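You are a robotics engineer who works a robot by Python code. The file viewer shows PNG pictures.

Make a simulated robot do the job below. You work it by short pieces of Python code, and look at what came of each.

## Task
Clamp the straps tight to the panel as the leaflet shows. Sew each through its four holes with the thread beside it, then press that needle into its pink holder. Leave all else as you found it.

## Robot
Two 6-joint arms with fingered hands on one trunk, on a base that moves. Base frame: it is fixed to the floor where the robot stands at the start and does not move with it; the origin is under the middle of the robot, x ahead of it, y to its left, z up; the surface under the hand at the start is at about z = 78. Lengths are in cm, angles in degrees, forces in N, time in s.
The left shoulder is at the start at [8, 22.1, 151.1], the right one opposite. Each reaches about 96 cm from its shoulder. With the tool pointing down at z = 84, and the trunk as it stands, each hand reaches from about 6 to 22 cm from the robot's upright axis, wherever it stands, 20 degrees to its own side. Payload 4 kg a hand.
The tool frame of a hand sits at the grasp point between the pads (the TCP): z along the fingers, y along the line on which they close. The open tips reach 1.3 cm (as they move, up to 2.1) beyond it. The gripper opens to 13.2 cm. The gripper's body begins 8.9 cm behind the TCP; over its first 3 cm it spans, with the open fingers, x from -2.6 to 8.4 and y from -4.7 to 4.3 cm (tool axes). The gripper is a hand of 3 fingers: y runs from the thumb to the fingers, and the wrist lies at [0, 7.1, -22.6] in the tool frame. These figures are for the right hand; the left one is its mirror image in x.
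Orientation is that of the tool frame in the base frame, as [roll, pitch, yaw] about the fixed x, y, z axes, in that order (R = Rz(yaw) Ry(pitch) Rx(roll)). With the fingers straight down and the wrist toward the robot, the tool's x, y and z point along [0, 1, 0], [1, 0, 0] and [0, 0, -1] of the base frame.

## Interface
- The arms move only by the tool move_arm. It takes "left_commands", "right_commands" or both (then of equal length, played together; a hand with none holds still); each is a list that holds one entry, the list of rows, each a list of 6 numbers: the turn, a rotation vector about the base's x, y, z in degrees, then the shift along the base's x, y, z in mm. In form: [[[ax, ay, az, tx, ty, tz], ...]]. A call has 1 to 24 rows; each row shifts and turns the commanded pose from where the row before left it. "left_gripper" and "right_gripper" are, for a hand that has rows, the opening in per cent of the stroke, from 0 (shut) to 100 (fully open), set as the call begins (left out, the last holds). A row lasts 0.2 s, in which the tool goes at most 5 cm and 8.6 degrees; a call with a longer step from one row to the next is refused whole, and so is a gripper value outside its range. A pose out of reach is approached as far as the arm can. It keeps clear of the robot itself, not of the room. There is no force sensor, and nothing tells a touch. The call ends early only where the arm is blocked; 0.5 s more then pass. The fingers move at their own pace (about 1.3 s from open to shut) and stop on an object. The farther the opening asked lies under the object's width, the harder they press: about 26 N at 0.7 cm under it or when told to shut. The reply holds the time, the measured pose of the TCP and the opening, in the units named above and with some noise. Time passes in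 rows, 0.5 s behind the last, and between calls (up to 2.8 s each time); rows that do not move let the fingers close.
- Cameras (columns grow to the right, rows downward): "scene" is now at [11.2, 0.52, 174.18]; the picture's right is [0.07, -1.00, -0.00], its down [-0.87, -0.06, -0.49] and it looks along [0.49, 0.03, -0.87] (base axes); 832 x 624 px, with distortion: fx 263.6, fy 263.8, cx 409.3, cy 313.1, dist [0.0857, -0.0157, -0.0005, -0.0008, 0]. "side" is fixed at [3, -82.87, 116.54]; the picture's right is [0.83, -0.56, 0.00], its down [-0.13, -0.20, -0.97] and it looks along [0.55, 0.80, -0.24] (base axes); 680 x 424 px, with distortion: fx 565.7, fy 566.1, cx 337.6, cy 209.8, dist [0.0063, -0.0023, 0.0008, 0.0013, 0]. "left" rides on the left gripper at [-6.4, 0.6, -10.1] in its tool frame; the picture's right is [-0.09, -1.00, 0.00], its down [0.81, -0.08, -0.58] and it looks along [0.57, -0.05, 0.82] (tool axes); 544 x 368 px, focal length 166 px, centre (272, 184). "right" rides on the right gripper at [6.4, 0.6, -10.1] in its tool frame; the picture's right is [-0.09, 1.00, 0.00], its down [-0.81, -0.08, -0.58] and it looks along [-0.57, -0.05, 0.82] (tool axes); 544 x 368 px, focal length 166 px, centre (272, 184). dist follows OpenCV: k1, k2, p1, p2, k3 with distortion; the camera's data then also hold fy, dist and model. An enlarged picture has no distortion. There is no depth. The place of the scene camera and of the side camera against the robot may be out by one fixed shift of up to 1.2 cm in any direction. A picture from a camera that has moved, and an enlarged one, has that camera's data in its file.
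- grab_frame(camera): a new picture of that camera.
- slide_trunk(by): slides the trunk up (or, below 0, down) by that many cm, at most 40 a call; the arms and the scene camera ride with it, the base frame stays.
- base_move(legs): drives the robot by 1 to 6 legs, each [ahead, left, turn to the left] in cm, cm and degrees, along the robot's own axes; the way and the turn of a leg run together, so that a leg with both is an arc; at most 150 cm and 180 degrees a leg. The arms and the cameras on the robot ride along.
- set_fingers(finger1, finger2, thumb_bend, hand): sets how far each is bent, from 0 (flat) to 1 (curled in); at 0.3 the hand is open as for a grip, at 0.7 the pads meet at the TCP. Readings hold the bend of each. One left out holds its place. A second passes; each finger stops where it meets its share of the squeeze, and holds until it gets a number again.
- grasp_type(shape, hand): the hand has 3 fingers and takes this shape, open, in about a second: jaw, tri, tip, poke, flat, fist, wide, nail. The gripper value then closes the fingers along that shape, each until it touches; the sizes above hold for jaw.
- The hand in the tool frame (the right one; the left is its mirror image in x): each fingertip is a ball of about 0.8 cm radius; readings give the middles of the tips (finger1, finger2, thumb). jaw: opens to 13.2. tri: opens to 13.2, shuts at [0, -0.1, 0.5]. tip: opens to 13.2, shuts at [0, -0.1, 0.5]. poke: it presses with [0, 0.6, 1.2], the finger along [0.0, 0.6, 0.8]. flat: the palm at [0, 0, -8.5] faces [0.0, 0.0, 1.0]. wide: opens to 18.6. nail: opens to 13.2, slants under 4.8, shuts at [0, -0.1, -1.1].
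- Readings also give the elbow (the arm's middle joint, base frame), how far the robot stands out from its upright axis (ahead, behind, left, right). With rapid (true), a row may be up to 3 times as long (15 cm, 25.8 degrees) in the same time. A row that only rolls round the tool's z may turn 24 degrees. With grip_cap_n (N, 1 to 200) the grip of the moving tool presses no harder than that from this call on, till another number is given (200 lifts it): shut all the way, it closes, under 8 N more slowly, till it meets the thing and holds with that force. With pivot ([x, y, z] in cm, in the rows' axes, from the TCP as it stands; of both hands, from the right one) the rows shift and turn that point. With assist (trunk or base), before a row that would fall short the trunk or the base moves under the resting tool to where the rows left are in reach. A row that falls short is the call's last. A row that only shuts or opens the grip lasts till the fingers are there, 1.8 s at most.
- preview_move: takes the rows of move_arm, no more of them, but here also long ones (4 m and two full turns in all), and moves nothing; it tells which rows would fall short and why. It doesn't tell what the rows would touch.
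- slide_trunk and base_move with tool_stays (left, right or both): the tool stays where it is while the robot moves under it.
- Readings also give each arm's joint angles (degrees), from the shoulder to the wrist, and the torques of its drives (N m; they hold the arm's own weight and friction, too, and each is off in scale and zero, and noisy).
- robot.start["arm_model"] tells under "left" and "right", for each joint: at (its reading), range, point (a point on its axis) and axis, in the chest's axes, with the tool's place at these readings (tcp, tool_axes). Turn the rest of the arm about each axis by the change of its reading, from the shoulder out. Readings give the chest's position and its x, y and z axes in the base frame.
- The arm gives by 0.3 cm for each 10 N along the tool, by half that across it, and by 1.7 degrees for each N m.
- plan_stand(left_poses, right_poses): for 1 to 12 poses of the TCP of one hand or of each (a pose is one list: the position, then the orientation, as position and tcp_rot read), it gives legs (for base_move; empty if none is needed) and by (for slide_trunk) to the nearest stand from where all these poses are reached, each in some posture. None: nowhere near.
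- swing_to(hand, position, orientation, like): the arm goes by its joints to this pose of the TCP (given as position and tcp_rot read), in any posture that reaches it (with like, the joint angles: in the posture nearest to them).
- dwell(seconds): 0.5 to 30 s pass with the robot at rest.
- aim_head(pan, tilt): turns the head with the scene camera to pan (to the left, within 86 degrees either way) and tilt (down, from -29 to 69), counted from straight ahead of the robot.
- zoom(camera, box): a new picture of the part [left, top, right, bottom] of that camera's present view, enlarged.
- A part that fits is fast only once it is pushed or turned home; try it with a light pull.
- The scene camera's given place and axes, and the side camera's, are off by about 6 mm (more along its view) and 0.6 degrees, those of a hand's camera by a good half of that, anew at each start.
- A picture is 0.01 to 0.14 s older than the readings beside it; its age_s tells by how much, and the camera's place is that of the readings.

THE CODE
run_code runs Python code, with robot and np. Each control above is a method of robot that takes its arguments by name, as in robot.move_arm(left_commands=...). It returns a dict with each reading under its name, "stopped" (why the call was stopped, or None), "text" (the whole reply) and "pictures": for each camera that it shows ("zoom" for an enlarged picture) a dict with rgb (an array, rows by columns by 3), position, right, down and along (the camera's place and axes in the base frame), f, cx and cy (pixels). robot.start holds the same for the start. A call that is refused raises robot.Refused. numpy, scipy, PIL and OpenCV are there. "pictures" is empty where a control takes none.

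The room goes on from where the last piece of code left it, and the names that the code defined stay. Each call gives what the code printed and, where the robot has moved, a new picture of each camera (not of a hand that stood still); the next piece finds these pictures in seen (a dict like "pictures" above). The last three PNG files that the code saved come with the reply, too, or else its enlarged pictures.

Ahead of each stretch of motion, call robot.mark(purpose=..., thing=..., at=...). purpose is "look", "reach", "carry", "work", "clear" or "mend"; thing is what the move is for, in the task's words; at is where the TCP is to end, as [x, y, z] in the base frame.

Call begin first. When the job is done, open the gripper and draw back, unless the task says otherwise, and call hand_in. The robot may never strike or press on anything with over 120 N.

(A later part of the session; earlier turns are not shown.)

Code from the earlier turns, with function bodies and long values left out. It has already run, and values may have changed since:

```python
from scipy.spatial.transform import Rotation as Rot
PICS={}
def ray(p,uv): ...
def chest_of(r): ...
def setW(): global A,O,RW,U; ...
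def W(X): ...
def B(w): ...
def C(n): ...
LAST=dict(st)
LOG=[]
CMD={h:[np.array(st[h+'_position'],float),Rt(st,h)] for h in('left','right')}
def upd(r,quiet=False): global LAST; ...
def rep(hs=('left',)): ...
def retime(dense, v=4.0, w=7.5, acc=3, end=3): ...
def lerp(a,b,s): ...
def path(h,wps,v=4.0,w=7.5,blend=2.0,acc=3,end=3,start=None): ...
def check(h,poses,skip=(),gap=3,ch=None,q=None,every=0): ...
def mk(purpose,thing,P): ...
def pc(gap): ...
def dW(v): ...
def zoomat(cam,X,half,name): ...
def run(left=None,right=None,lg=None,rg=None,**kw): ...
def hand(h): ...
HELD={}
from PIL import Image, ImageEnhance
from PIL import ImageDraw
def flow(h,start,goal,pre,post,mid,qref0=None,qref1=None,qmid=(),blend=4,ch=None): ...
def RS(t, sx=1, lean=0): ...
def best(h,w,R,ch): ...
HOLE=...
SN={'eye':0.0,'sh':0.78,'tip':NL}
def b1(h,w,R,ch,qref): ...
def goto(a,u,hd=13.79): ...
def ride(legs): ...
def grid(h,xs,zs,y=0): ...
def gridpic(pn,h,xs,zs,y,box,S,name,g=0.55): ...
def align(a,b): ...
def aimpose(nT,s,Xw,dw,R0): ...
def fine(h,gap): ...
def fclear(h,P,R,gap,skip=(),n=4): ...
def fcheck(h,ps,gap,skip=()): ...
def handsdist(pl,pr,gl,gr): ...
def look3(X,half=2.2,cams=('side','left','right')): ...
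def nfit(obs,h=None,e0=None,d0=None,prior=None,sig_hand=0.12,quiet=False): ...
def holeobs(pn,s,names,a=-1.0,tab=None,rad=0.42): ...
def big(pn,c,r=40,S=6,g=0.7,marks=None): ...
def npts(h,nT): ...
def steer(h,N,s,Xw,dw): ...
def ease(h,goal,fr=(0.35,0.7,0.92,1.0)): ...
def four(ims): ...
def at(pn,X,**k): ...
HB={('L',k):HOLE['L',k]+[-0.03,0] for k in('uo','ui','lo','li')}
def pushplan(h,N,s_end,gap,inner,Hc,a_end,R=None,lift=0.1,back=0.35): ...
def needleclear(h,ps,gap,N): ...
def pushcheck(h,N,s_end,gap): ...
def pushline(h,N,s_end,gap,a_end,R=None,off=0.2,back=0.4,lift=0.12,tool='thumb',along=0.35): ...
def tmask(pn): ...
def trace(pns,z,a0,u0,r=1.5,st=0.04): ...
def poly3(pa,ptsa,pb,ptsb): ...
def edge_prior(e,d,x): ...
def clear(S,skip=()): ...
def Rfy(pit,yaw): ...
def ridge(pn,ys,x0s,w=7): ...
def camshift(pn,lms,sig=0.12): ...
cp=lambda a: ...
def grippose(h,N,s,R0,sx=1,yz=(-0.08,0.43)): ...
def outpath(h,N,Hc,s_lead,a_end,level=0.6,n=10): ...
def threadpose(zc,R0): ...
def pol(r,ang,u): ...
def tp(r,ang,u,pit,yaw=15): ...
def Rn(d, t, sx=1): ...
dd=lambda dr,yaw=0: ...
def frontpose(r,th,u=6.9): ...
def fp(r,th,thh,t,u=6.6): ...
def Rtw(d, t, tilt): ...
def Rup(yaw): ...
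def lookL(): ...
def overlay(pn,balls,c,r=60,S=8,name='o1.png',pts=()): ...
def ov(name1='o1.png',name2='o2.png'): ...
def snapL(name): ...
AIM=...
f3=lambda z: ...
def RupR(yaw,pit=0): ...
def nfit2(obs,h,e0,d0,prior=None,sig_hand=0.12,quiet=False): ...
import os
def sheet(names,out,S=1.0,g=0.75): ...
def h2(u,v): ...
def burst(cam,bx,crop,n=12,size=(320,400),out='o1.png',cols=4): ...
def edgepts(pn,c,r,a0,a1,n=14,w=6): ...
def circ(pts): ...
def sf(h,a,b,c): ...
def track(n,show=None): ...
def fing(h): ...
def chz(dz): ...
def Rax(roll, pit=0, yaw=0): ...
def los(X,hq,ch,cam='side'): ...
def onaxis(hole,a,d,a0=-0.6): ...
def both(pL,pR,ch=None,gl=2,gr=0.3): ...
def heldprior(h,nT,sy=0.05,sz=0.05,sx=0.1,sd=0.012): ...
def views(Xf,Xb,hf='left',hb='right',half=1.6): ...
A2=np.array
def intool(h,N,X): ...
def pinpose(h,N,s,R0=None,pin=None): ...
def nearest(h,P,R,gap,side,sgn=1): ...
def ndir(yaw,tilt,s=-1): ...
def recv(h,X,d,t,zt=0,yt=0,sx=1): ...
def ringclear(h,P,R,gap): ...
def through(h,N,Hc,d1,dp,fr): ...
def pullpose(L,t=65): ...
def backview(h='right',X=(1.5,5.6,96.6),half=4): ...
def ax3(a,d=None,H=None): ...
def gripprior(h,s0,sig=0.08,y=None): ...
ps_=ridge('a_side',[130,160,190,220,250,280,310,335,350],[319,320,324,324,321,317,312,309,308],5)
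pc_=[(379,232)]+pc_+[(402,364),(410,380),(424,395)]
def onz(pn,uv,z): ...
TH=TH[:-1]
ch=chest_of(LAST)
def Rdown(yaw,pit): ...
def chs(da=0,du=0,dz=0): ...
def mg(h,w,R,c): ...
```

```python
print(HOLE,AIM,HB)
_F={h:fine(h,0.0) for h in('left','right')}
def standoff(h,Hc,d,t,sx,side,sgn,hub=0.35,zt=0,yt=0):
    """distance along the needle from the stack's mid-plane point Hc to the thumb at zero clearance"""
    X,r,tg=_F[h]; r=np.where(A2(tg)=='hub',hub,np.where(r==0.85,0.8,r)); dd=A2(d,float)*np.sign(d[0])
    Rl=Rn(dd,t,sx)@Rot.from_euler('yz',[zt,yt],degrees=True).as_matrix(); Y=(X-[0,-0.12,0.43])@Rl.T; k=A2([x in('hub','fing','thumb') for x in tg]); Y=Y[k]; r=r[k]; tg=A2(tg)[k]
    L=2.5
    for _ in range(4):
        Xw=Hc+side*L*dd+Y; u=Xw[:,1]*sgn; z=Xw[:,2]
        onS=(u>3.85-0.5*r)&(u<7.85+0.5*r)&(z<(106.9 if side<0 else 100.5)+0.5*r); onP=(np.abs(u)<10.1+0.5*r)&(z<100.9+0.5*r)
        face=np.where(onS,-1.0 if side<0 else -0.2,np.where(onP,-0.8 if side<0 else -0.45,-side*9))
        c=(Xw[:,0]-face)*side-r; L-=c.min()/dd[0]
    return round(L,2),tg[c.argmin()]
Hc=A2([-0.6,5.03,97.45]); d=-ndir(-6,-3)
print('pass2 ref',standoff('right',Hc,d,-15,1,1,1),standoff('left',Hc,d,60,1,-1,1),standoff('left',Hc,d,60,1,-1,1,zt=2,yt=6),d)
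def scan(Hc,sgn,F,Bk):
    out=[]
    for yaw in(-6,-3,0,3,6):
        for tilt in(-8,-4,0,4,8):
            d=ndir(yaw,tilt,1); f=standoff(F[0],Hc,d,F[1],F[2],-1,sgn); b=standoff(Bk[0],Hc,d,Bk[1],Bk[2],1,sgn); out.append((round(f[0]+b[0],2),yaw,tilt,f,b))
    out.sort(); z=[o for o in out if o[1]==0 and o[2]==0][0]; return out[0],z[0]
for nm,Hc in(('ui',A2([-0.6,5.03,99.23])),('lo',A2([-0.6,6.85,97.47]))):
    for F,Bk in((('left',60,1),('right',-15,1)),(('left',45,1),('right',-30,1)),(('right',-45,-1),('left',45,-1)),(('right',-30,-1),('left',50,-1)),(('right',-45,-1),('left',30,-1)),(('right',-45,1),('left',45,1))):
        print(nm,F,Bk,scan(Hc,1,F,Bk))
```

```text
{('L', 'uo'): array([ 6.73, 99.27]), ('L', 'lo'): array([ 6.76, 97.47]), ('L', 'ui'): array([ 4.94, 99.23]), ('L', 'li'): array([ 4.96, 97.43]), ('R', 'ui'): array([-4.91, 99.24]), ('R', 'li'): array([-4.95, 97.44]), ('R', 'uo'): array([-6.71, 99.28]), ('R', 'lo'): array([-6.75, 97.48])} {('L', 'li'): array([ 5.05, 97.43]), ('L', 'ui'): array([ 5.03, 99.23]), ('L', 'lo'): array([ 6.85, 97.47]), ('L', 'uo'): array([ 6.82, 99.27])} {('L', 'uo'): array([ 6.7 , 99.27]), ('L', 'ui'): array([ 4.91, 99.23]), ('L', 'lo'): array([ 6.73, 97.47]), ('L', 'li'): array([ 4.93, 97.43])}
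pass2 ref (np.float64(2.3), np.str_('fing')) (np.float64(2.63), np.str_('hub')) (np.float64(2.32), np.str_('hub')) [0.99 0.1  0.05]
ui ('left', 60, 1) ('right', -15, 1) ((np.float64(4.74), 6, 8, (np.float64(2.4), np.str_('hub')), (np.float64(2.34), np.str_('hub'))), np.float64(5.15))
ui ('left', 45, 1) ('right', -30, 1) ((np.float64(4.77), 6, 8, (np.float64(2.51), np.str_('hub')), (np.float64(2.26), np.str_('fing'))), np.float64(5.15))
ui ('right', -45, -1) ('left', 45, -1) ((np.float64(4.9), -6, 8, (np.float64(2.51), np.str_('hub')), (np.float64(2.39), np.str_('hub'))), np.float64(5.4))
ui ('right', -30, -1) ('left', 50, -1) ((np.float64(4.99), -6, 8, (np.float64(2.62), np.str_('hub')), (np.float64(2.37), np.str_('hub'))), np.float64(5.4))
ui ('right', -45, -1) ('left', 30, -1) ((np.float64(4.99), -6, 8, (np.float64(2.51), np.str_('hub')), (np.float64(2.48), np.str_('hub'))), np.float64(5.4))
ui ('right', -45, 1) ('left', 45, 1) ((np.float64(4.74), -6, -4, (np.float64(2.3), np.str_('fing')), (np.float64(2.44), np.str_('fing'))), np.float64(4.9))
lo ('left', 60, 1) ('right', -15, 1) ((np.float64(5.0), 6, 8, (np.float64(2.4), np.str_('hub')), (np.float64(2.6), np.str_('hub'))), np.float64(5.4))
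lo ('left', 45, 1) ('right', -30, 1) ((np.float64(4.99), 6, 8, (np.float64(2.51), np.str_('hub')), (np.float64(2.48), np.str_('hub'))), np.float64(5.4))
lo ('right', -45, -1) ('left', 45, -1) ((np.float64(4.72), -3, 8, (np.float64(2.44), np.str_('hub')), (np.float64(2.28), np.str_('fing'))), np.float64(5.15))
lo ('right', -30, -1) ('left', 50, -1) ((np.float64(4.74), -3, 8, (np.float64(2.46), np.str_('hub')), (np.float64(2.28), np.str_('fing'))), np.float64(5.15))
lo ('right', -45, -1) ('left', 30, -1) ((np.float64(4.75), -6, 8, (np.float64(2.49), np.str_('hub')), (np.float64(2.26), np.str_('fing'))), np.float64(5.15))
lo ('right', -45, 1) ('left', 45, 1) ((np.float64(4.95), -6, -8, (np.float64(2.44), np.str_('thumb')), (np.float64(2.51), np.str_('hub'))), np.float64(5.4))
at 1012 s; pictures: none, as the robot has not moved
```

```python
HELD['left']=None; HELD['right']=None
Pp,Rp=threadpose(82.9,Rdown(-5,28)); print(W(Pp),RW.T@Rp, best('left',W(Pp),Rp,ch),fclear('left',Pp,Rp,2.0,n=3))
Ppre=Pp-Rp[:,2]*2.5
dn=flow('left',tuple(CMD['left']),(Ppre,Rp),dW([-1.5,0,0]),-Rp[:,2]*1.5,[B([-11.5,4.5,93])],qref1=[-22,-5,72,118,-25,-10],blend=4)
pL=retime(dn,4,7.5); q=check('left',pL,gap=2.2,every=3); fcheck('left',pL,2.2)
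for yaw in(20,40,50,60,70):
    for X in([-10,5,87],[-9,3,87.5]):
        s=b1('right',X,RupR(yaw),ch,[-12,1,57,102,-71,-34])
        if s: print(yaw,X,s,[los(A2(X)+[0,0,dz],[('right',A2(s[1],float),1.5)],ch) for dz in(1.3,-3,-5.8)])
```

```text
[-4.41  3.58 83.03] [[-0.4  -0.01  0.91]
 [-0.18  0.98 -0.07]
 [-0.9  -0.19 -0.4 ]] [(47, [-20, -5, 71, 117, -27, -10]), (2, [-20, -5, 71, -63, 27, 170])] [(0.6, 'spoolL', 'fing'), (1.0, 'standbase', 'fing'), (1.7, 'redL', 'fing')]
   0 [-6.9  5.3 99.6] [ -2.   9.  99.  20. -99. -81.] [(3.8, 'sL', 'tip'), (4.0, 'nutL', 'tip')]
   3 [-8.8  5.1 97.7] [  3.   2.  96.  36. -89. -79.] [(4.6, 'nutL', 'tip'), (5.5, 'sL', 'tip')]
   6 [-10.    4.8  95.5] [  6.  -3.  88.  52. -81. -76.] [(5.2, 'nutL', 'tip'), (6.2, 'redL', 'tip')]
   9 [-10.7   4.6  93.3] [  5.  -6.  80.  68. -74. -71.] [(4.6, 'nutL', 'tip'), (6.0, 'redL', 'tip')]
   12 [-10.7   4.4  91.1] [  2.  -8.  74.  83. -67. -63.] [(4.5, 'nutL', 'tip'), (5.0, 'rack', 'wrist')]
   15 [-10.2   4.2  89.1] [ -5. -10.  72.  97. -58. -52.] [(3.9, 'table', 'box'), (4.2, 'capL', 'tip')]
   18 [-9.5  4.1 87.3] [-13. -11.  73. 109. -46. -38.] [(4.0, 'capL', 'tip'), (4.2, 'table', 'box')]
   21 [-8.7  3.9 85.5] [-20. -12.  78. 116. -32. -20.] [(2.9, 'spoolL', 'tip'), (3.1, 'capL', 'tip')]
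   24 [-6.7  3.8 84. ] [-21.  -9.  77. 115. -25.  -8.] [(1.5, 'spoolL', 'tip'), (2.1, 'capL', 'tip')]
left 25 rows; ikerr 0.0 joint margin (np.float64(15.6), 0, array([ -2.,   9.,  99.,  20., -99., -81.])) max step 8 end q [-21.  -9.  77. 115. -25.  -8.] 
   clear [(1.5, 'spoolL', 'tip', 24), (2.1, 'capL', 'tip', 24), (2.5, 'flL', 'tip', 24), (3.8, 'sL', 'tip', 0)]
  fine left [(1.3, 'spoolL', 'fing', 24), (2.1, 'capL', 'fing', 24), (2.4, 'flL', 'fing', 24), (2.5, 'standbase', 'fing', 24), (2.9, 'redL', 'fing', 24)]
20 [-10, 5, 87] (35, [-27, -5, 63, 129, -45, -48]) [[('right', np.float64(-0.1), 'fore')], [('right', np.float64(-1.1), 'fore')], [('right', np.float64(-3.0), 'wrist')]]
20 [-9, 3, 87.5] (41, [-22, -6, 65, 123, -47, -44]) [[('right', np.float64(0.5), 'fore')], [('right', np.float64(-1.0), 'wrist')], [('right', np.float64(-3.0), 'wrist')]]
40 [-10, 5, 87] (44, [-12, 1, 57, 102, -71, -34]) [[('right', np.float64(-4.0), 'fore')], [('right', np.float64(-4.5), 'fore')], [('right', np.float64(-3.0), 'fore')]]
40 [-9, 3, 87.5] (41, [-9, 1, 57, 100, -74, -33]) [[('right', np.float64(-3.2), 'fore')], [('right', np.float64(-4.6), 'fore')], [('right', np.float64(-3.5), 'fore')]]
50 [-10, 5, 87] (32, [-8, 7, 49, 94, -83, -34]) [[('right', np.float64(-4.2), 'fore')], [('right', np.float64(-2.3), 'fore')], [('right', np.float64(-1.8), 'palm')]]
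50 [-9, 3, 87.5] (29, [-5, 8, 49, 93, -86, -33]) [[('right', np.float64(-4.3), 'fore')], [('right', np.float64(-2.3), 'fore')], [('right', np.float64(-1.3), 'palm')]]
60 [-10, 5, 87] (21, [-5, 15, 37, 87, -94, -37]) [[('right', np.float64(-0.6), 'fore')], [('right', np.float64(-0.3), 'finger')], [('right', np.float64(-0.3), 'palm')]]
60 [-9, 3, 87.5] (19, [-2, 16, 37, 85, -96, -37]) [[('right', np.float64(-0.6), 'fore')], [('right', np.float64(-0.2), 'finger')], [('right', np.float64(0.1), 'palm')]]
at 1012 s; pictures: none, as the robot has not moved
```

```python
mk('mend','left thread',Pp)
run(left=pL,lg=pc(2.2),grip_cap_n=12); rep(('left',))
zoomat('left',Pp,2.5,'v_left'); zoomat('side',Pp,3,'v_side'); zoomat('scene',Pp,3,'v_scene')
for n in('v_left','v_side','v_scene'): os.remove(n+'.png')
sheet(['v_left','v_side','v_scene'],'o1.png')
```

```text
left t 1019.0 W [-6.75  3.51 84.04] meas-cmd [-0.05 -0.25  0.01] [ 0.   0.  -0.1] gap 2.14 q [-22. -10.  77. 115. -24.  -8.]
at 1020 s; pictures: scene, left, side, o1.png
```

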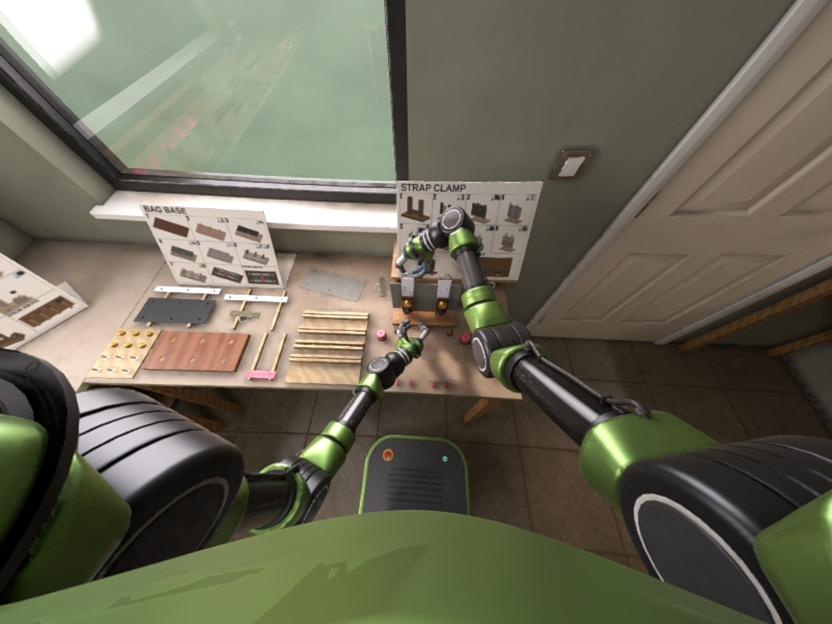

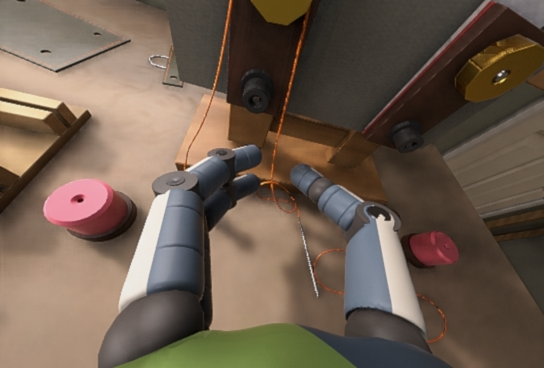

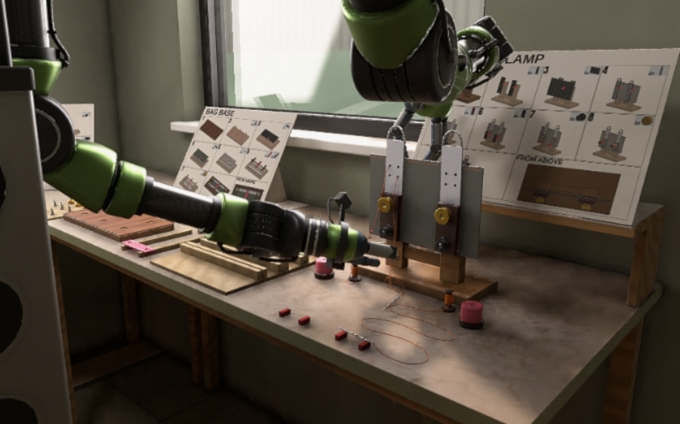

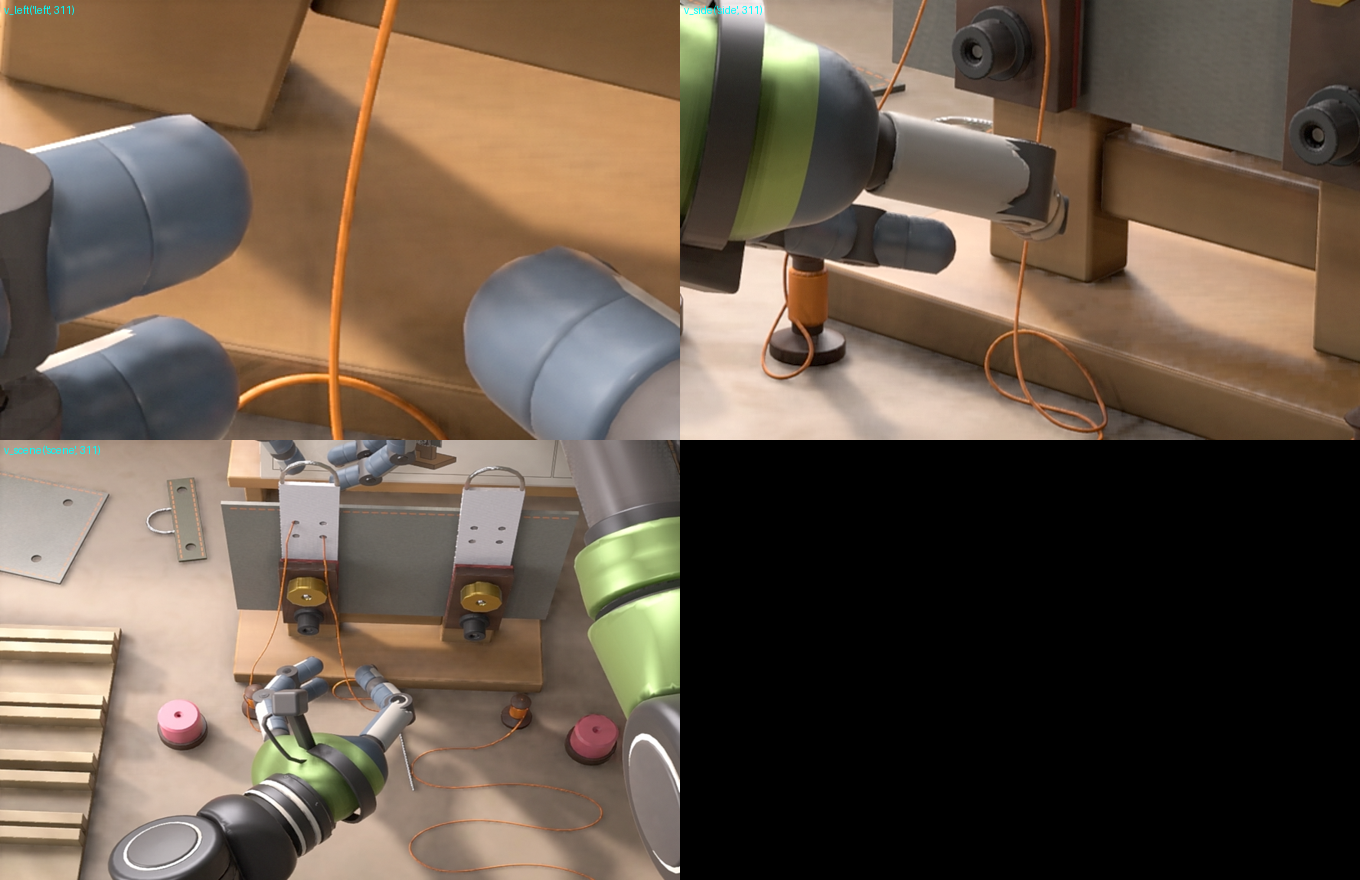

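```python
k=680/PICS['v_left']['rgb'].shape[1]
pl_=ridge('v_left',[int(y/k) for y in(20,100,200,300,360)],[x/k for x in(387,370,349,336,334)],8)
T2=poly3('v_left',pl_,'a_side',ps_+[(308,372)])
print(hand('left')[0]-CMD['left'][0], [ (Rp.T@(B(t)-Pp)).round(2) for t in T2])
```

```text
(311.48238188135286, 16) [-3.36  3.72 85.18] 0.01
(296.288691278448, 80) [-3.59  3.63 84.27] 0.01
(280.5167344711015, 160) [-4.    3.48 83.09] 0.0
(270.84698755353816, 240) [-4.53  3.25 81.91] 0.0
(267.4857235630521, 288) [-4.91  3.08 81.18] 0.01
[-0.03 -0.17 -0.03] [array([-2.38, -0.27,  0.1 ]), array([-1.45, -0.19,  0.26]), array([-0.2 , -0.11,  0.37]), array([ 1.12, -0.11,  0.36]), array([ 1.95, -0.14,  0.32])]
at 1020 s; pictures: none, as the robot has not moved
```

```python
Pp2=Pp+dW([0.03,0.12,0.02])
pin=ease('left',(Pp2,Rp),(0.3,0.62,0.88,1.0))
Rl=Rdown(-20,22)
up=path('left',[(B([-9.5,3.5,88]),lerp((Pp,Rp),(Pp,Rl),0.3)[1]),(B([-12,3.2,96]),lerp((Pp,Rp),(Pp,Rl),0.65)[1]),(B([-9.5,3.5,104]),Rl),(B([-7.5,3.8,108.8]),Rl)],v=2.0,w=5,blend=4,acc=3,end=7,start=(Pp2,Rp))
q=check('left',pin+up,gap=0.3,every=3); print([round(np.linalg.norm(W(p)-[-1,4.96,97.43]),1) for p,_ in up])
Rg0=RupR(50); Pw=B([-7.3,3.6,87.5])-Rg0[:,2]*9
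print(W(Pw),best('right',W(Pw),Rg0,ch))
dn=flow('right',tuple(CMD['right']),(Pw,Rg0),dW([0,-1.5,6]),-Rg0[:,2]*1.0+[0,0,1.5],[B([3,-1,114]),B([-9,-6,114]),B([-14.5,-6,100])],qref1=[-12,1,57,102,-71,-34],blend=6)
pR=retime(dn,4.2,7.5); q=check('right',pR,gap=1.5,every=3); fcheck('right',pR,1.5); print(len(pin),len(up),len(pR))
```

```text
0 [-6.   3.7 83.7] [-21.  -8.  75. 116. -25.  -8.] [(1.8, 'spoolL', 'finger'), (1.9, 'capL', 'tip')]
   3 [-4.4  3.7 83.1] [-20.  -5.  71. 117. -27. -10.] [(1.0, 'spoolL', 'finger'), (1.2, 'standbase', 'tip')]
   6 [-7.1  3.6 85.7] [-20. -11.  81. 103. -27.   2.] [(1.7, 'capL', 'tip'), (2.4, 'flL', 'tip')]
   9 [-10.2   3.4  90.5] [-19. -18.  96.  85. -32.  18.] [(4.8, 'nutL', 'tip'), (5.6, 'capL', 'tip')]
   12 [-11.4   3.3  96.1] [-17. -21. 108.  71. -40.  31.] [(6.7, 'nutL', 'tip'), (7.8, 'redL', 'tip')]
   15 [-10.2   3.4 101.7] [-13. -19. 116.  63. -53.  39.] [(7.1, 'sL', 'tip'), (7.6, 'pan', 'tip')]
   18 [ -8.5   3.6 106.3] [-10. -15. 121.  59. -61.  45.] [(5.4, 'sL', 'tip'), (7.6, 'pan', 'tip')]
   21 [ -7.6   3.8 108.5] [-10. -13. 123.  58. -63.  49.] [(5.1, 'sL', 'tip'), (8.2, 'pan', 'tip')]
left 23 rows; ikerr 0.0 joint margin (np.float64(23.6), 22, array([-10., -12., 123.,  58., -64.,  49.])) max step 6 end q [-10. -12. 123.  58. -64.  49.] 
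   clear [(1.0, 'spoolL', 'finger', 2), (1.2, 'standbase', 'tip', 3), (1.3, 'capL', 'tip', 5), (1.5, 'flL', 'tip', 5)]
[np.float64(14.5), np.float64(14.0), np.float64(13.3), np.float64(12.7), np.float64(12.2), np.float64(11.6), np.float64(11.2), np.float64(10.9), np.float64(10.6), np.float64(10.4), np.float64(10.2), np.float64(10.3), np.float64(10.6), np.float64(11.1), np.float64(11.7), np.float64(12.2), np.float64(12.7), np.float64(13.0), np.float64(13.1)]
[-13.09  -3.29  87.5 ] [(20, [6, 0, 58, 87, -95, -31]), (20, [6, 0, 58, -93, 95, 149])]
   0 [  4.2   5.  101.3] [-14.  36.  65.  54. -89. 101.] [(2.6, 'gL', 'tip'), (2.8, 'pan', 'tip')]
   3 [  3.7   1.5 110.9] [  -9.   36.   80.   60. -102.  102.] [(4.8, 'sL', 'tip'), (4.8, 'sR', 'tip')]
   6 [ -4.3  -4.  113.9] [  -0.   22.  105.   75. -111.   90.] [(5.6, 'sR', 'tip'), (9.4, 'sL', 'tip')]
   9 [-11.6  -6.  107.4] [   7.    2.  111.   81. -111.   57.] [(7.3, 'sR', 'tip'), (10.1, 'pan', 'tip')]
   12 [-14.2  -5.6  97.4] [  10.   -7.   94.   82. -105.   12.] [(8.8, 'nutR', 'tip'), (9.9, 'redR', 'tip')]
   15 [-13.6  -3.9  88.6] [  7.  -2.  63.  86. -97. -29.] [(4.6, 'table', 'wrist'), (6.1, 'holdR', 'finger')]
right 17 rows; ikerr 0.0 joint margin (np.float64(2.8), 7, array([   3.,   15.,  111.,   79., -112.,   83.])) max step 16 end q [  6.   0.  58.  87. -95. -31.] 
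   clear [(2.6, 'gL', 'tip', 0), (2.8, 'pan', 'tip', 0), (3.0, 'sL', 'tip', 0), (3.5, 'sR', 'finger', 1)]
  fine right [(2.6, 'gL', 'fing', 0), (2.6, 'pan', 'hub', 0), (3.0, 'sL', 'fing', 0), (3.5, 'sR', 'hub', 1), (3.5, 'table', 'wrist', 16)]
4 19 17
at 1020 s; pictures: none, as the robot has not moved
```

```python
dn=flow('right',tuple(CMD['right']),(Pw,Rg0),dW([0,-1.5,6]),-Rg0[:,2]*1.0+[0,0,1.5],[B([3,-1,113]),B([-9,-6,113]),B([-14.5,-6,100])],qref1=[-12,1,57,102,-71,-34],qmid=[A2([-8,12,85,72,-88,60.])],blend=6)
pR=retime(dn,3.6,7.5); q=check('right',pR,gap=1.5,every=3); fcheck('right',pR,1.5); print(len(up),len(pR)); print([ringclear('right',P,R,1.5)[0] for P,R in pR])
both(up,pR,gl=0.3,gr=1.5)
```

```text
0 [  4.2   5.  101. ] [-14.  36.  65.  54. -89. 101.] [(2.6, 'gL', 'tip'), (2.8, 'pan', 'tip')]
   3 [  4.    2.4 109.1] [-10.  35.  79.  59. -98. 103.] [(4.0, 'sL', 'tip'), (4.2, 'sR', 'tip')]
   6 [ -1.4  -2.8 113. ] [  -1.   23.  100.   73. -103.   91.] [(3.7, 'sR', 'tip'), (7.2, 'sL', 'tip')]
   9 [-10.   -5.9 109.9] [   7.    3.  114.   82. -105.   66.] [(6.7, 'sR', 'tip'), (10.5, 'pan', 'tip')]
   12 [-13.8  -5.8 100.5] [  10.   -8.  103.   83. -103.   25.] [(9.7, 'nutR', 'tip'), (9.7, 'sR', 'tip')]
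   15 [-14.   -4.4  90.5] [  9.  -5.  72.  85. -98. -20.] [(7.5, 'table', 'wrist'), (7.7, 'holdR', 'finger')]
right 18 rows; ikerr 0.0 joint margin (np.float64(10.2), 9, array([   7.,    3.,  114.,   82., -105.,   66.])) max step 16 end q [  6.   0.  58.  87. -95. -31.] 
   clear [(2.6, 'gL', 'tip', 0), (2.8, 'pan', 'tip', 0), (3.0, 'sL', 'tip', 0), (3.5, 'table', 'wrist', 17)]
  fine right [(2.6, 'gL', 'fing', 0), (2.6, 'pan', 'hub', 0), (3.0, 'sL', 'fing', 0), (3.5, 'table', 'wrist', 17), (3.6, 'sR', 'hub', 1)]
19 18
[3.28, 3.24, 3.58, 4.26, 4.64, 4.0, 3.81, 4.68, 5.84, 6.62, 7.2, 8.31, 9, 9, 9, 9, 9, 9]
arms [(np.float64(3.1), 'finger', 'tip', 11), (np.float64(4.5), 'finger', 'tip', 12), (np.float64(6.1), 'finger', 'tip', 10)] [13.6, 15.1, 17.2, 19.0, 20.2, 19.5, 17.4, 14.8, 12.0, 9.5, 6.1, 3.1, 4.5, 8.4, 12.2, 15.5, 17.3, 18.0, 18.3]
at 1020 s; pictures: none, as the robot has not moved
```

```python
dn=flow('right',tuple(CMD['right']),(Pw,Rg0),dW([0,-1.5,6]),-Rg0[:,2]*1.0+[0,0,1.5],[B([3,-1,113]),B([-8,-8,113]),B([-14.5,-7.5,100])],qref1=[-12,1,57,102,-71,-34],qmid=[A2([-8,12,85,72,-88,60.])],blend=6)
pR=retime(dn,3.6,7.5); q=check('right',pR,gap=1.5); print([ringclear('right',P,R,1.5)[0] for P,R in pR])
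pL=[(Pp2,Rp)]*4+up
both(pL,pR,gl=0.3,gr=1.5)
```

```text
right 18 rows; ikerr 0.0 joint margin (np.float64(8.0), 9, array([   9.,    4.,  112.,   83., -107.,   64.])) max step 15 end q [  6.   0.  58.  87. -95. -31.] 
   clear [(2.6, 'gL', 'tip', 0), (2.8, 'pan', 'tip', 0), (3.0, 'sL', 'tip', 0), (3.5, 'table', 'wrist', 17)]
[3.28, 3.24, 3.6, 4.32, 4.61, 3.98, 3.56, 4.48, 5.56, 6.34, 7.23, 8.36, 9, 9, 9, 9, 9, 9]
arms [(np.float64(3.8), 'finger', 'tip', 13), (np.float64(4.4), 'finger', 'tip', 12), (np.float64(6.8), 'finger', 'tip', 14)] [13.4, 14.5, 16.4, 18.4, 20.1, 20.4, 19.6, 18.4, 16.5, 13.9, 11.3, 7.9, 4.4, 3.8, 6.8, 10.6, 13.7, 15.0, 16.0, 16.9, 17.6, 18.0, 18.3]
at 1020 s; pictures: none, as the robot has not moved
```

```python
run(left=pin); rep(('left',))
mk('mend','left needle',pL[-1][0])
run(left=pL,right=pR,lg=0,grip_cap_n=12); rep(('left','right')); fing('left')
zoomat('side',B([-7.5,3.5,92]),17,'v_side'); zoomat('left',B([-7.5,3.5,86]),7,'v_left'); zoomat('right',B([-7.5,3.5,86]),7,'v_right'); zoomat('scene',B([-7.5,3.5,86]),6,'v_scene')
for n in('v_left','v_side','v_scene','v_right'): os.remove(n+'.png')
sheet(['v_side','v_left','v_right','v_scene'],'o1.png')
```

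```text
left t 1024.7 W [-4.29  3.57 83.02] meas-cmd [ 0.09 -0.13 -0.03] [ 0.1  0.1 -0.1] gap 2.14 q [-20.  -6.  72. 117. -27. -10.]
left t 1029.8 W [ -7.47   3.67 108.7 ] meas-cmd [ 0.03 -0.13 -0.1 ] [-0.2  0.1  0.3] gap 0.0 q [-10. -13. 124.  58. -63.  49.]
right t 1029.8 W [-12.96  -3.23  87.6 ] meas-cmd [0.12 0.06 0.1 ] [-0.2  0.1 -0.2] gap 1.56 q [  6.  -0.  60.  87. -95. -31.]
left t 1029.8 [[-1.29, 0.35, 0.39], [1.16, 0.31, 0.42], [0.01, -0.33, 0.21]] D 0.66
at 1031 s; pictures: scene, right, left, side, o1.png
```

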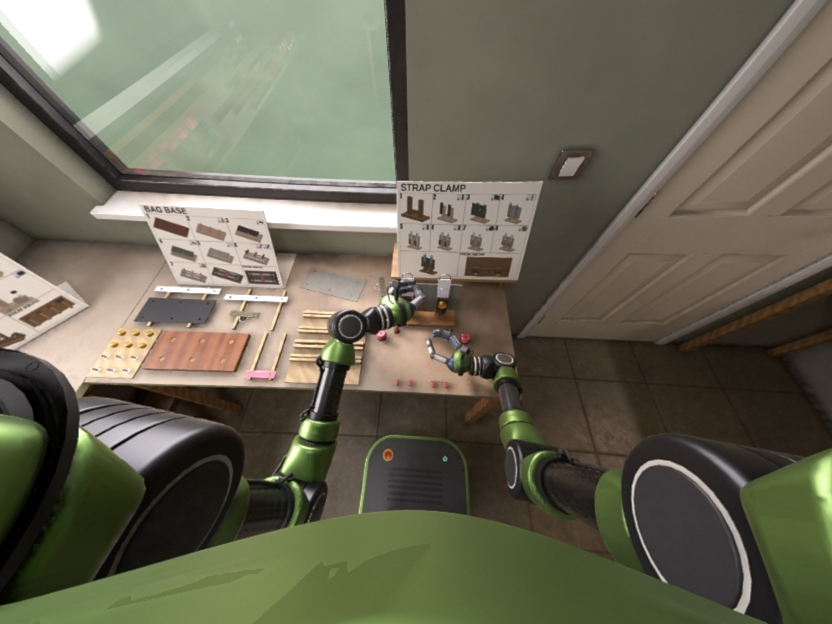

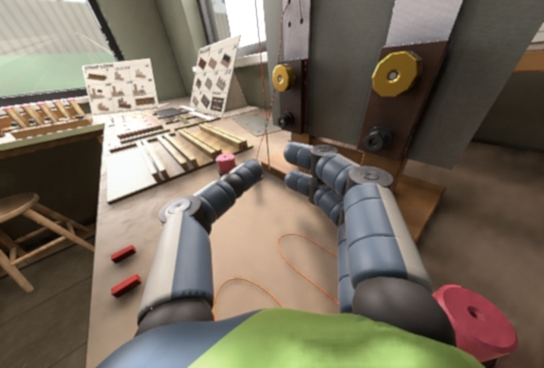

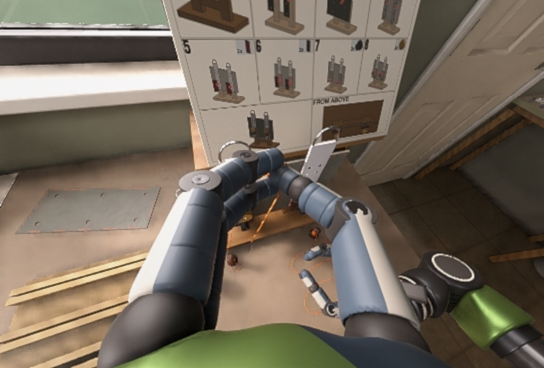

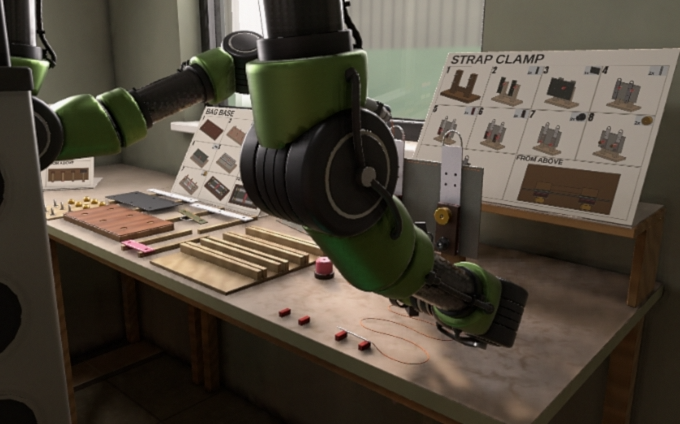

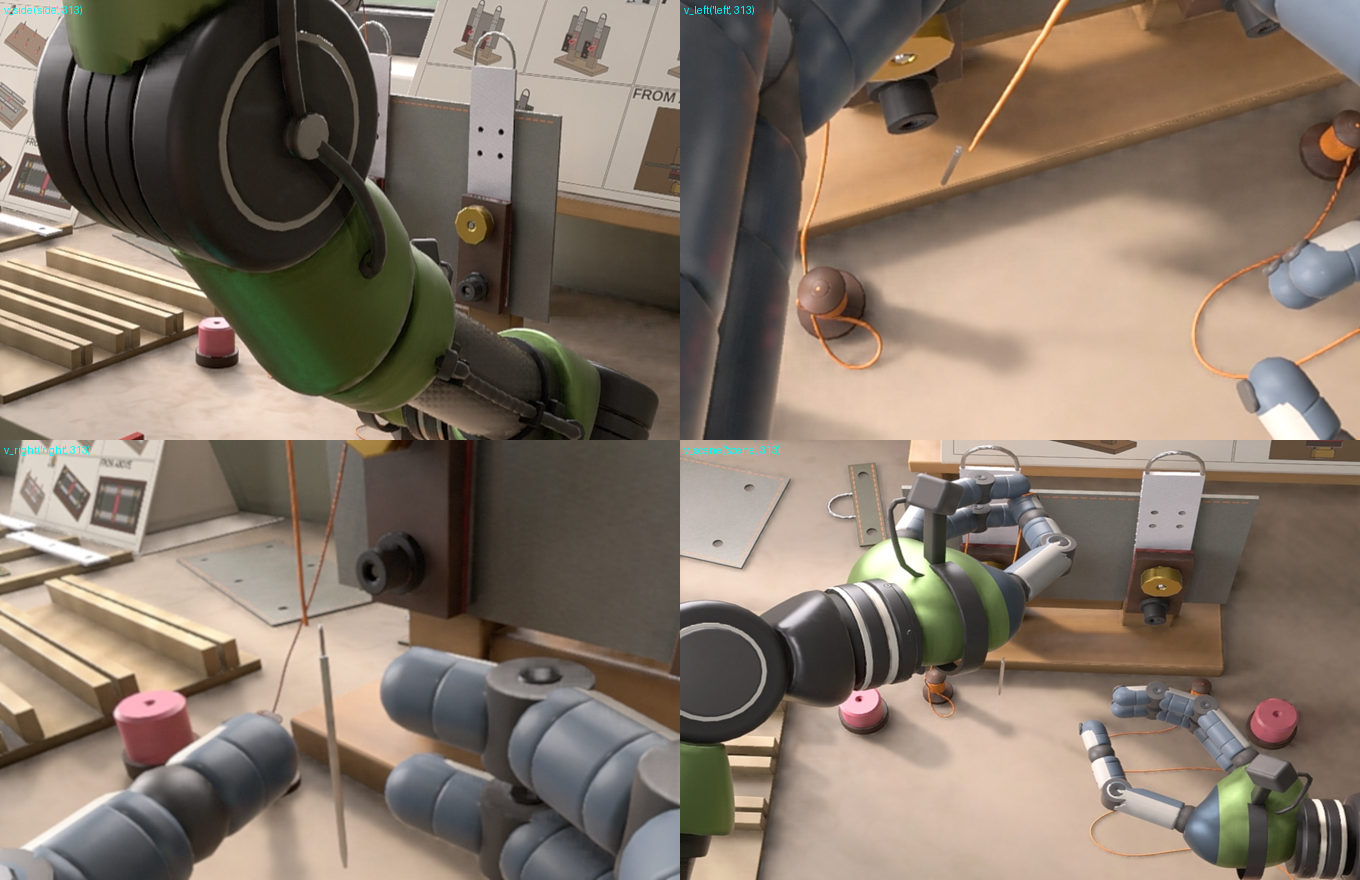

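```python
upd(robot.dwell(seconds=3))
Xn=B([-7.5,3.5,84])
def three(X,hl=3,hr=5,hs=3):
    zoomat('left',X,hl,'v_left'); zoomat('right',X,hr,'v_right'); zoomat('scene',X,hs,'v_scene')
    for n in('v_left','v_scene','v_right'): os.remove(n+'.png')
    im=Image.new('RGB',(1360,880))
    for i,n in enumerate(('v_left','v_right','v_scene')):
        a=np.asarray(PICS[n]['rgb']).astype(float)/255; a=(a-a.min())/(np.percentile(a,99.7)-a.min()); x=Image.fromarray((np.clip(a,0,1)**0.8*255).astype(np.uint8)); H,Wd=a.shape[:2]
        x=x.resize((680,int(round(680*H/Wd))),Image.BICUBIC).crop((0,0,680,440)); d=ImageDraw.Draw(x); k=680/Wd
        for t in range(0,Wd,50): d.line([((t+.5)*k,0),((t+.5)*k,6)],fill=(255,255,0)); d.text(((t+.5)*k+2,2),str(t),fill=(255,255,0))
        for t in range(50,H,50): d.line([(0,(t+.5)*k),(6,(t+.5)*k)],fill=(255,255,0)); d.text((8,(t+.5)*k-5),str(t),fill=(255,255,0))
        im.paste(x,((i%2)*680,(i//2)*440))
    im.save('o1.png')
three(Xn)
```

```text
at 1037 s; pictures: scene, side, o1.png
```

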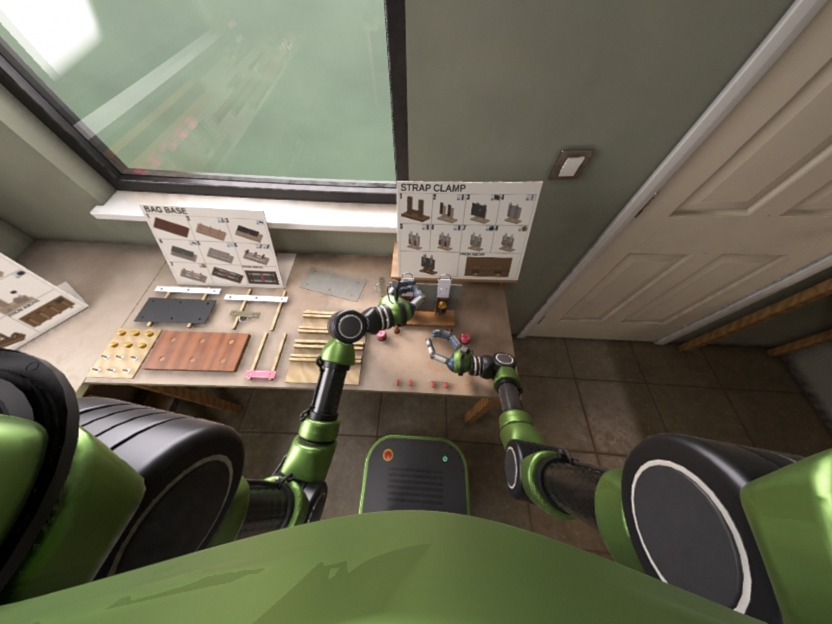

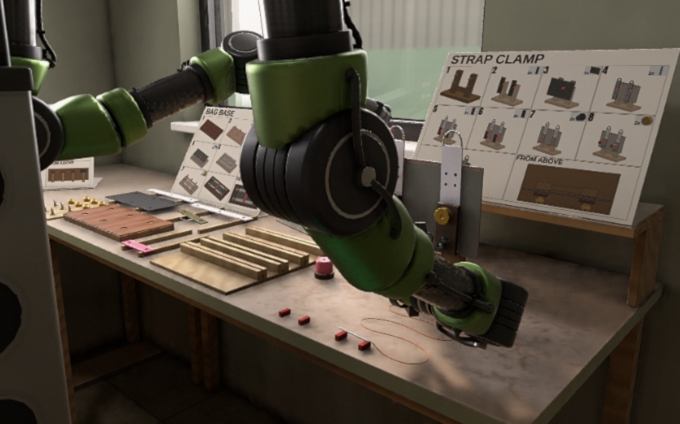

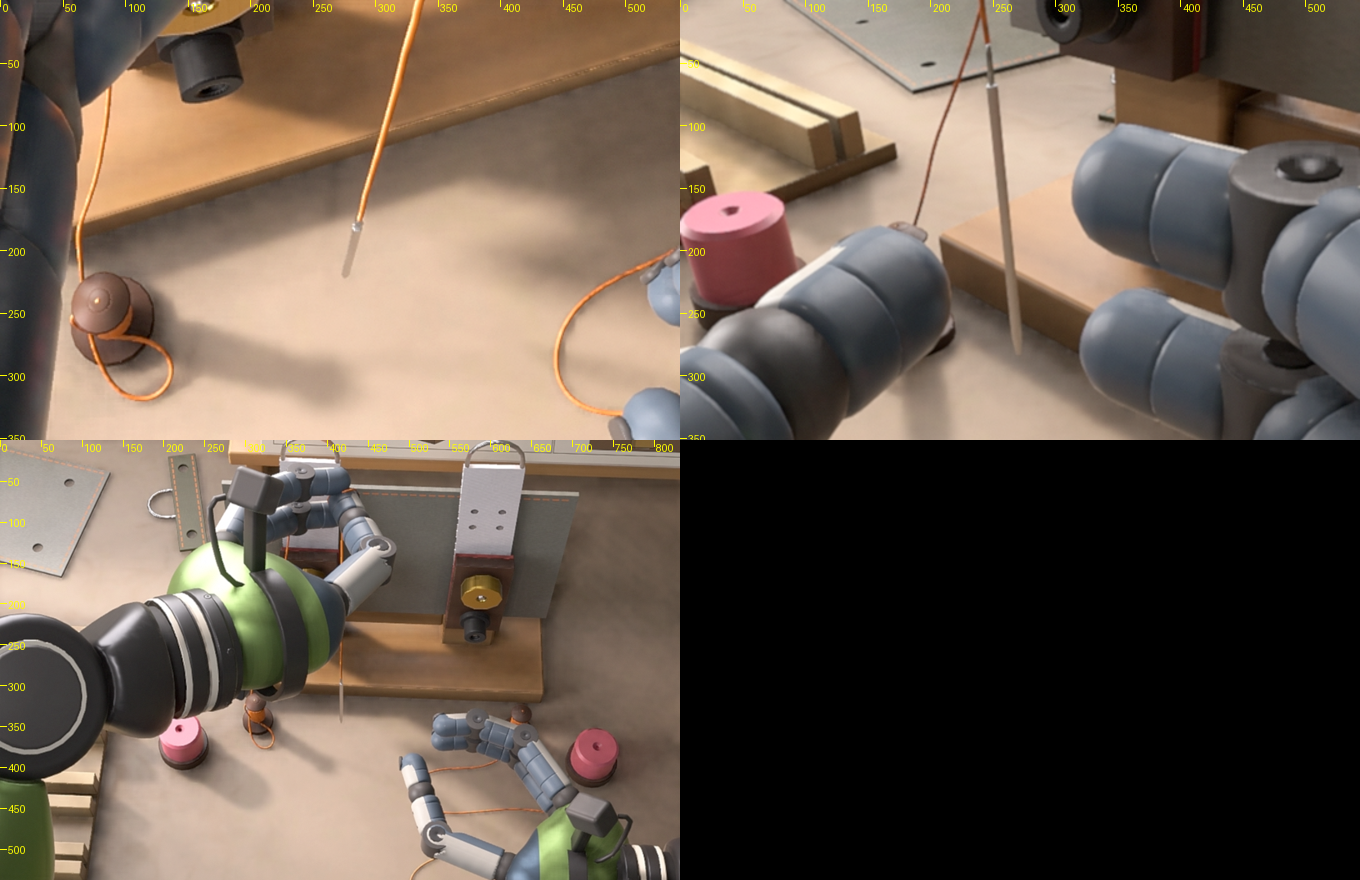

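```python
print(SN)
obs=[('v_left','eye',(286.5,178),2),('v_left','tip',(275,221),2),('v_right','eye',(246.3,36),2),('v_right','sh',(249,69),2),('v_right','tip',(270,283),2),('v_scene','eye',(417,295),1),('v_scene','tip',(417,343),1)]
N=nfit(obs,'right',B([-7.5,3.5,87]),A2([0,0,-1.]))
```

```text
{'eye': 0.0, 'sh': 0.78, 'tip': 7.2}
eye [-8.18  3.37 88.18] tip [-8.03  3.41 80.98] dir [0.021, 0.005, -1.0] 
  offs L [ 0.07 -0.06  0.02] R [-0.09  0.07 -0.04] side [-0. -0. -0.] scene [ 0.05 -0.03  0.07] 
  res [ 0.8  0.3 -0.7 -0.7 -0.9  0.5 -0.4 -0.1  1.1 -0.3  0.3 -2.  -0.3  2. ] sd [0.09 0.1  0.13 0.01 0.01]
   right tool frame: eye [ 0.71 -0.47  8.27] tip [-6.49 -0.39  8.41] dir [-1.0, 0.011, 0.019]
at 1037 s; pictures: none, as the robot has not moved
```

```python
N['d']=A2([0,0,-1.]); N['e']=N['e']+dW([0.02,0,0])
Pg,Rg=grippose('right',N,1.3,CMD['right'][1],sx=-1,yz=(-0.12,0.46)); print(W(Pg))
pR=path('right',[(Pg,Rg)],v=2.2,acc=2,end=4); check('right',pR,gap=1.5); print(needleclear('right',pR,1.55,N))
mk('reach','left needle',Pg)
run(right=pR); rep(('left','right'))
three(N['e']+[0,0,-2.5],2,4.2,3)
```

```text
[-8.29  2.9  86.89]
right 6 rows; ikerr 0.0 joint margin (np.float64(20.9), 0, array([  5.,   2.,  56.,  87., -94., -32.])) max step 3 end q [ -4.  11.  43.  92. -87. -36.] 
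   clear [(2.6, 'holdR', 'wrist', 5), (2.9, 'table', 'wrist', 4), (3.3, 'capR', 'finger', 5), (4.5, 'spoolR', 'finger', 1)]
[(6.0, 'thumb'), (4.11, 'thumb'), (2.29, 'thumb'), (1.11, 'thumb'), (0.6, 'thumb'), (0.53, 'thumb')]
left t 1038.4 W [ -7.49   3.7  108.7 ] meas-cmd [ 0.01 -0.1  -0.1 ] [-0.2 -0.   0.3] gap 0.0 q [-10. -13. 124.  58. -63.  49.]
right t 1038.4 W [-8.25  3.02 86.85] meas-cmd [ 0.05  0.11 -0.04] [-0.2  0.1 -0.3] gap 1.56 q [ -5.   9.  46.  93. -86. -35.]
at 1038 s; pictures: scene, right, side, o1.png
```

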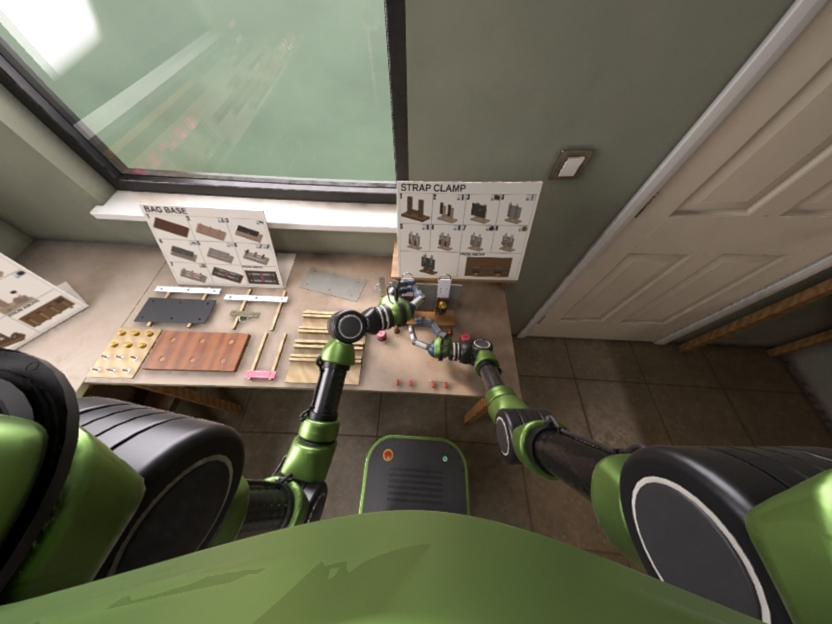

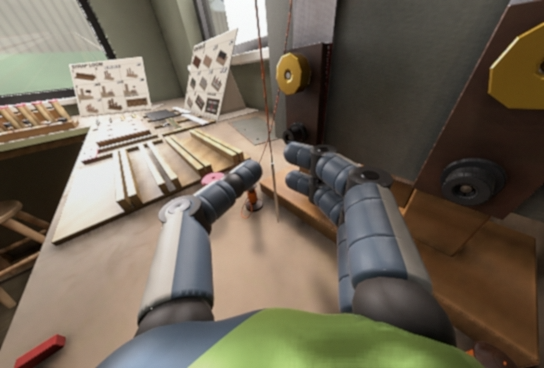

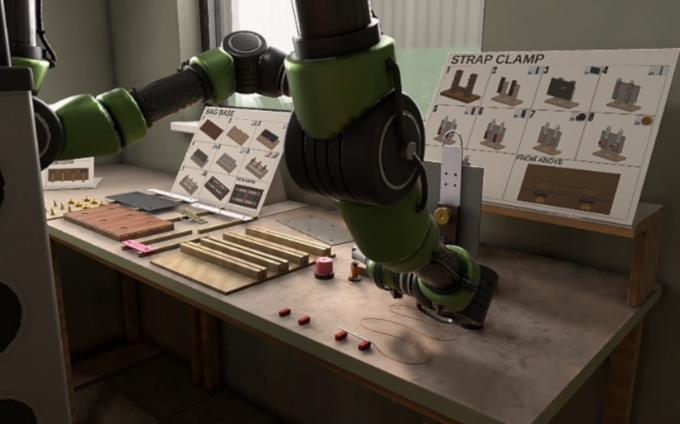

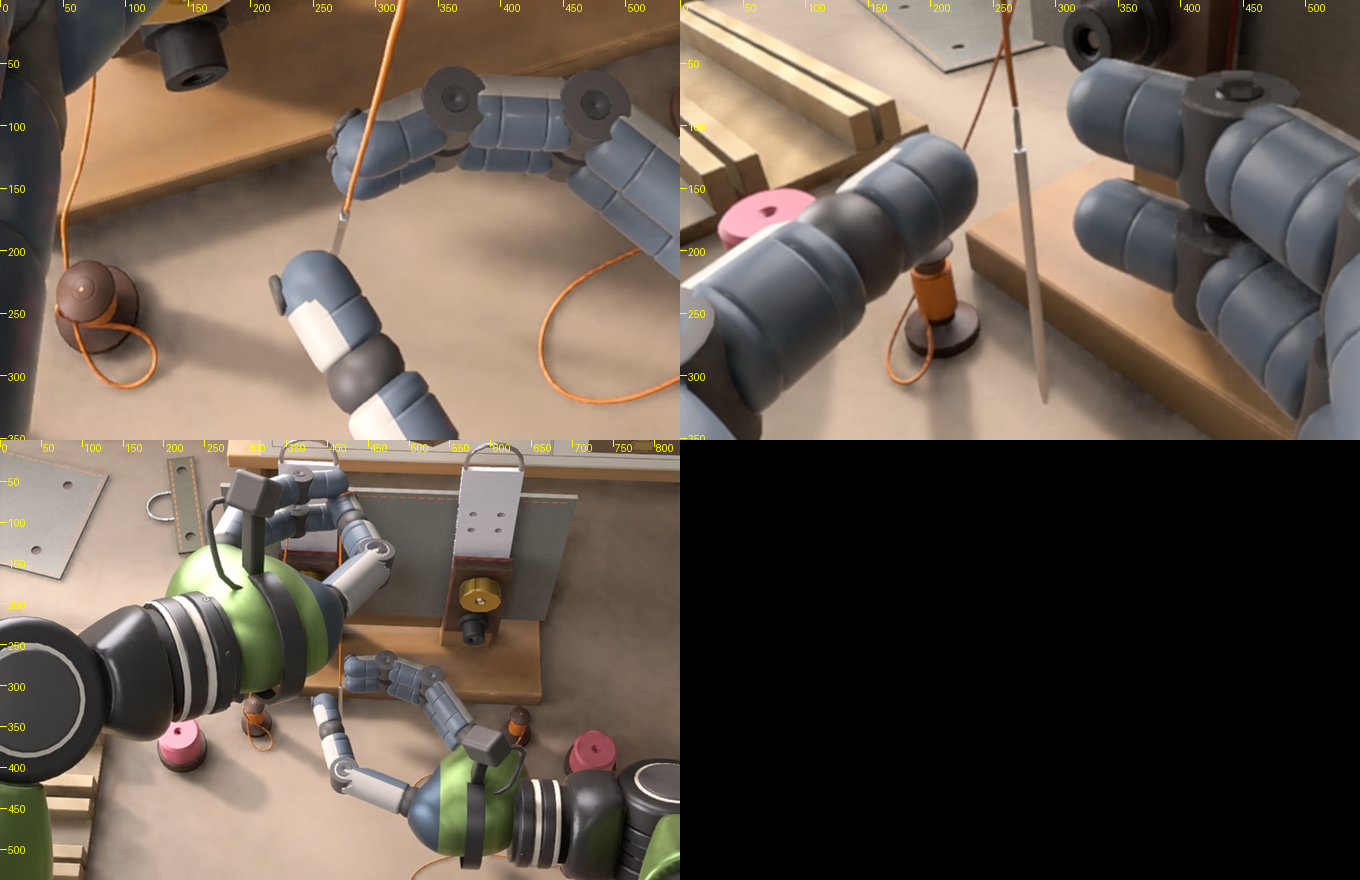

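```python
def ballrim(pn,Xc,r,n=40):
    p=C(pn); v=Xc-p['position']; L=np.linalg.norm(v); v/=L; e1=np.cross(v,[0.3,0.2,1]); e1/=np.linalg.norm(e1); e2=np.cross(v,e1); an=np.linspace(0,2*np.pi,n,endpoint=False)
    return Xc-v*r*r/L+r*np.sqrt(1-(r/L)**2)*(np.cos(an)[:,None]*e1+np.sin(an)[:,None]*e2)
def tipsW(h):
    P,R=hand(h); g=LAST[h+'_finger_gap']; m=1 if h=='right' else -1
    return [P+R@A2(t) for t in([1.2*m,g/2+0.8,0.52],[-1.2*m,g/2+0.8,0.52],[0,-g/2-0.9,0.41])]
print([LOG[i]['right_fingertips'] for i in range(-6,0)])
T=tipsW('right'); nd=np.array([N['e']+s*N['d'] for s in(0,0.78,2,3,4,5,6,7.2)])
im=Image.new('RGB',(1360,680))
for i,pn in enumerate(('v_left','v_right')):
    mks=[ballrim(pn,T[0],0.8),ballrim(pn,T[1],0.8),ballrim(pn,T[2],0.9),nd]
    im.paste(big(pn,(278,175) if i==0 else (280,140),r=85 if i==0 else 113,S=4 if i==0 else 3,marks=mks),(680*i,0))
im.save('o1.png')
```

```text
[[[1.23, 1.53, 0.46], [-1.21, 1.61, 0.61], [0.01, -1.71, 0.43]], [[1.23, 1.53, 0.46], [-1.21, 1.61, 0.61], [0.01, -1.71, 0.43]], [[1.23, 1.53, 0.46], [-1.21, 1.61, 0.61], [0.01, -1.71, 0.43]], [[1.23, 1.53, 0.46], [-1.21, 1.61, 0.61], [0.01, -1.71, 0.43]], [[1.23, 1.53, 0.46], [-1.21, 1.61, 0.61], [0.01, -1.71, 0.43]], [[1.23, 1.53, 0.46], [-1.21, 1.61, 0.61], [0.01, -1.71, 0.43]]]
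at 1038 s; pictures: o1.png
```

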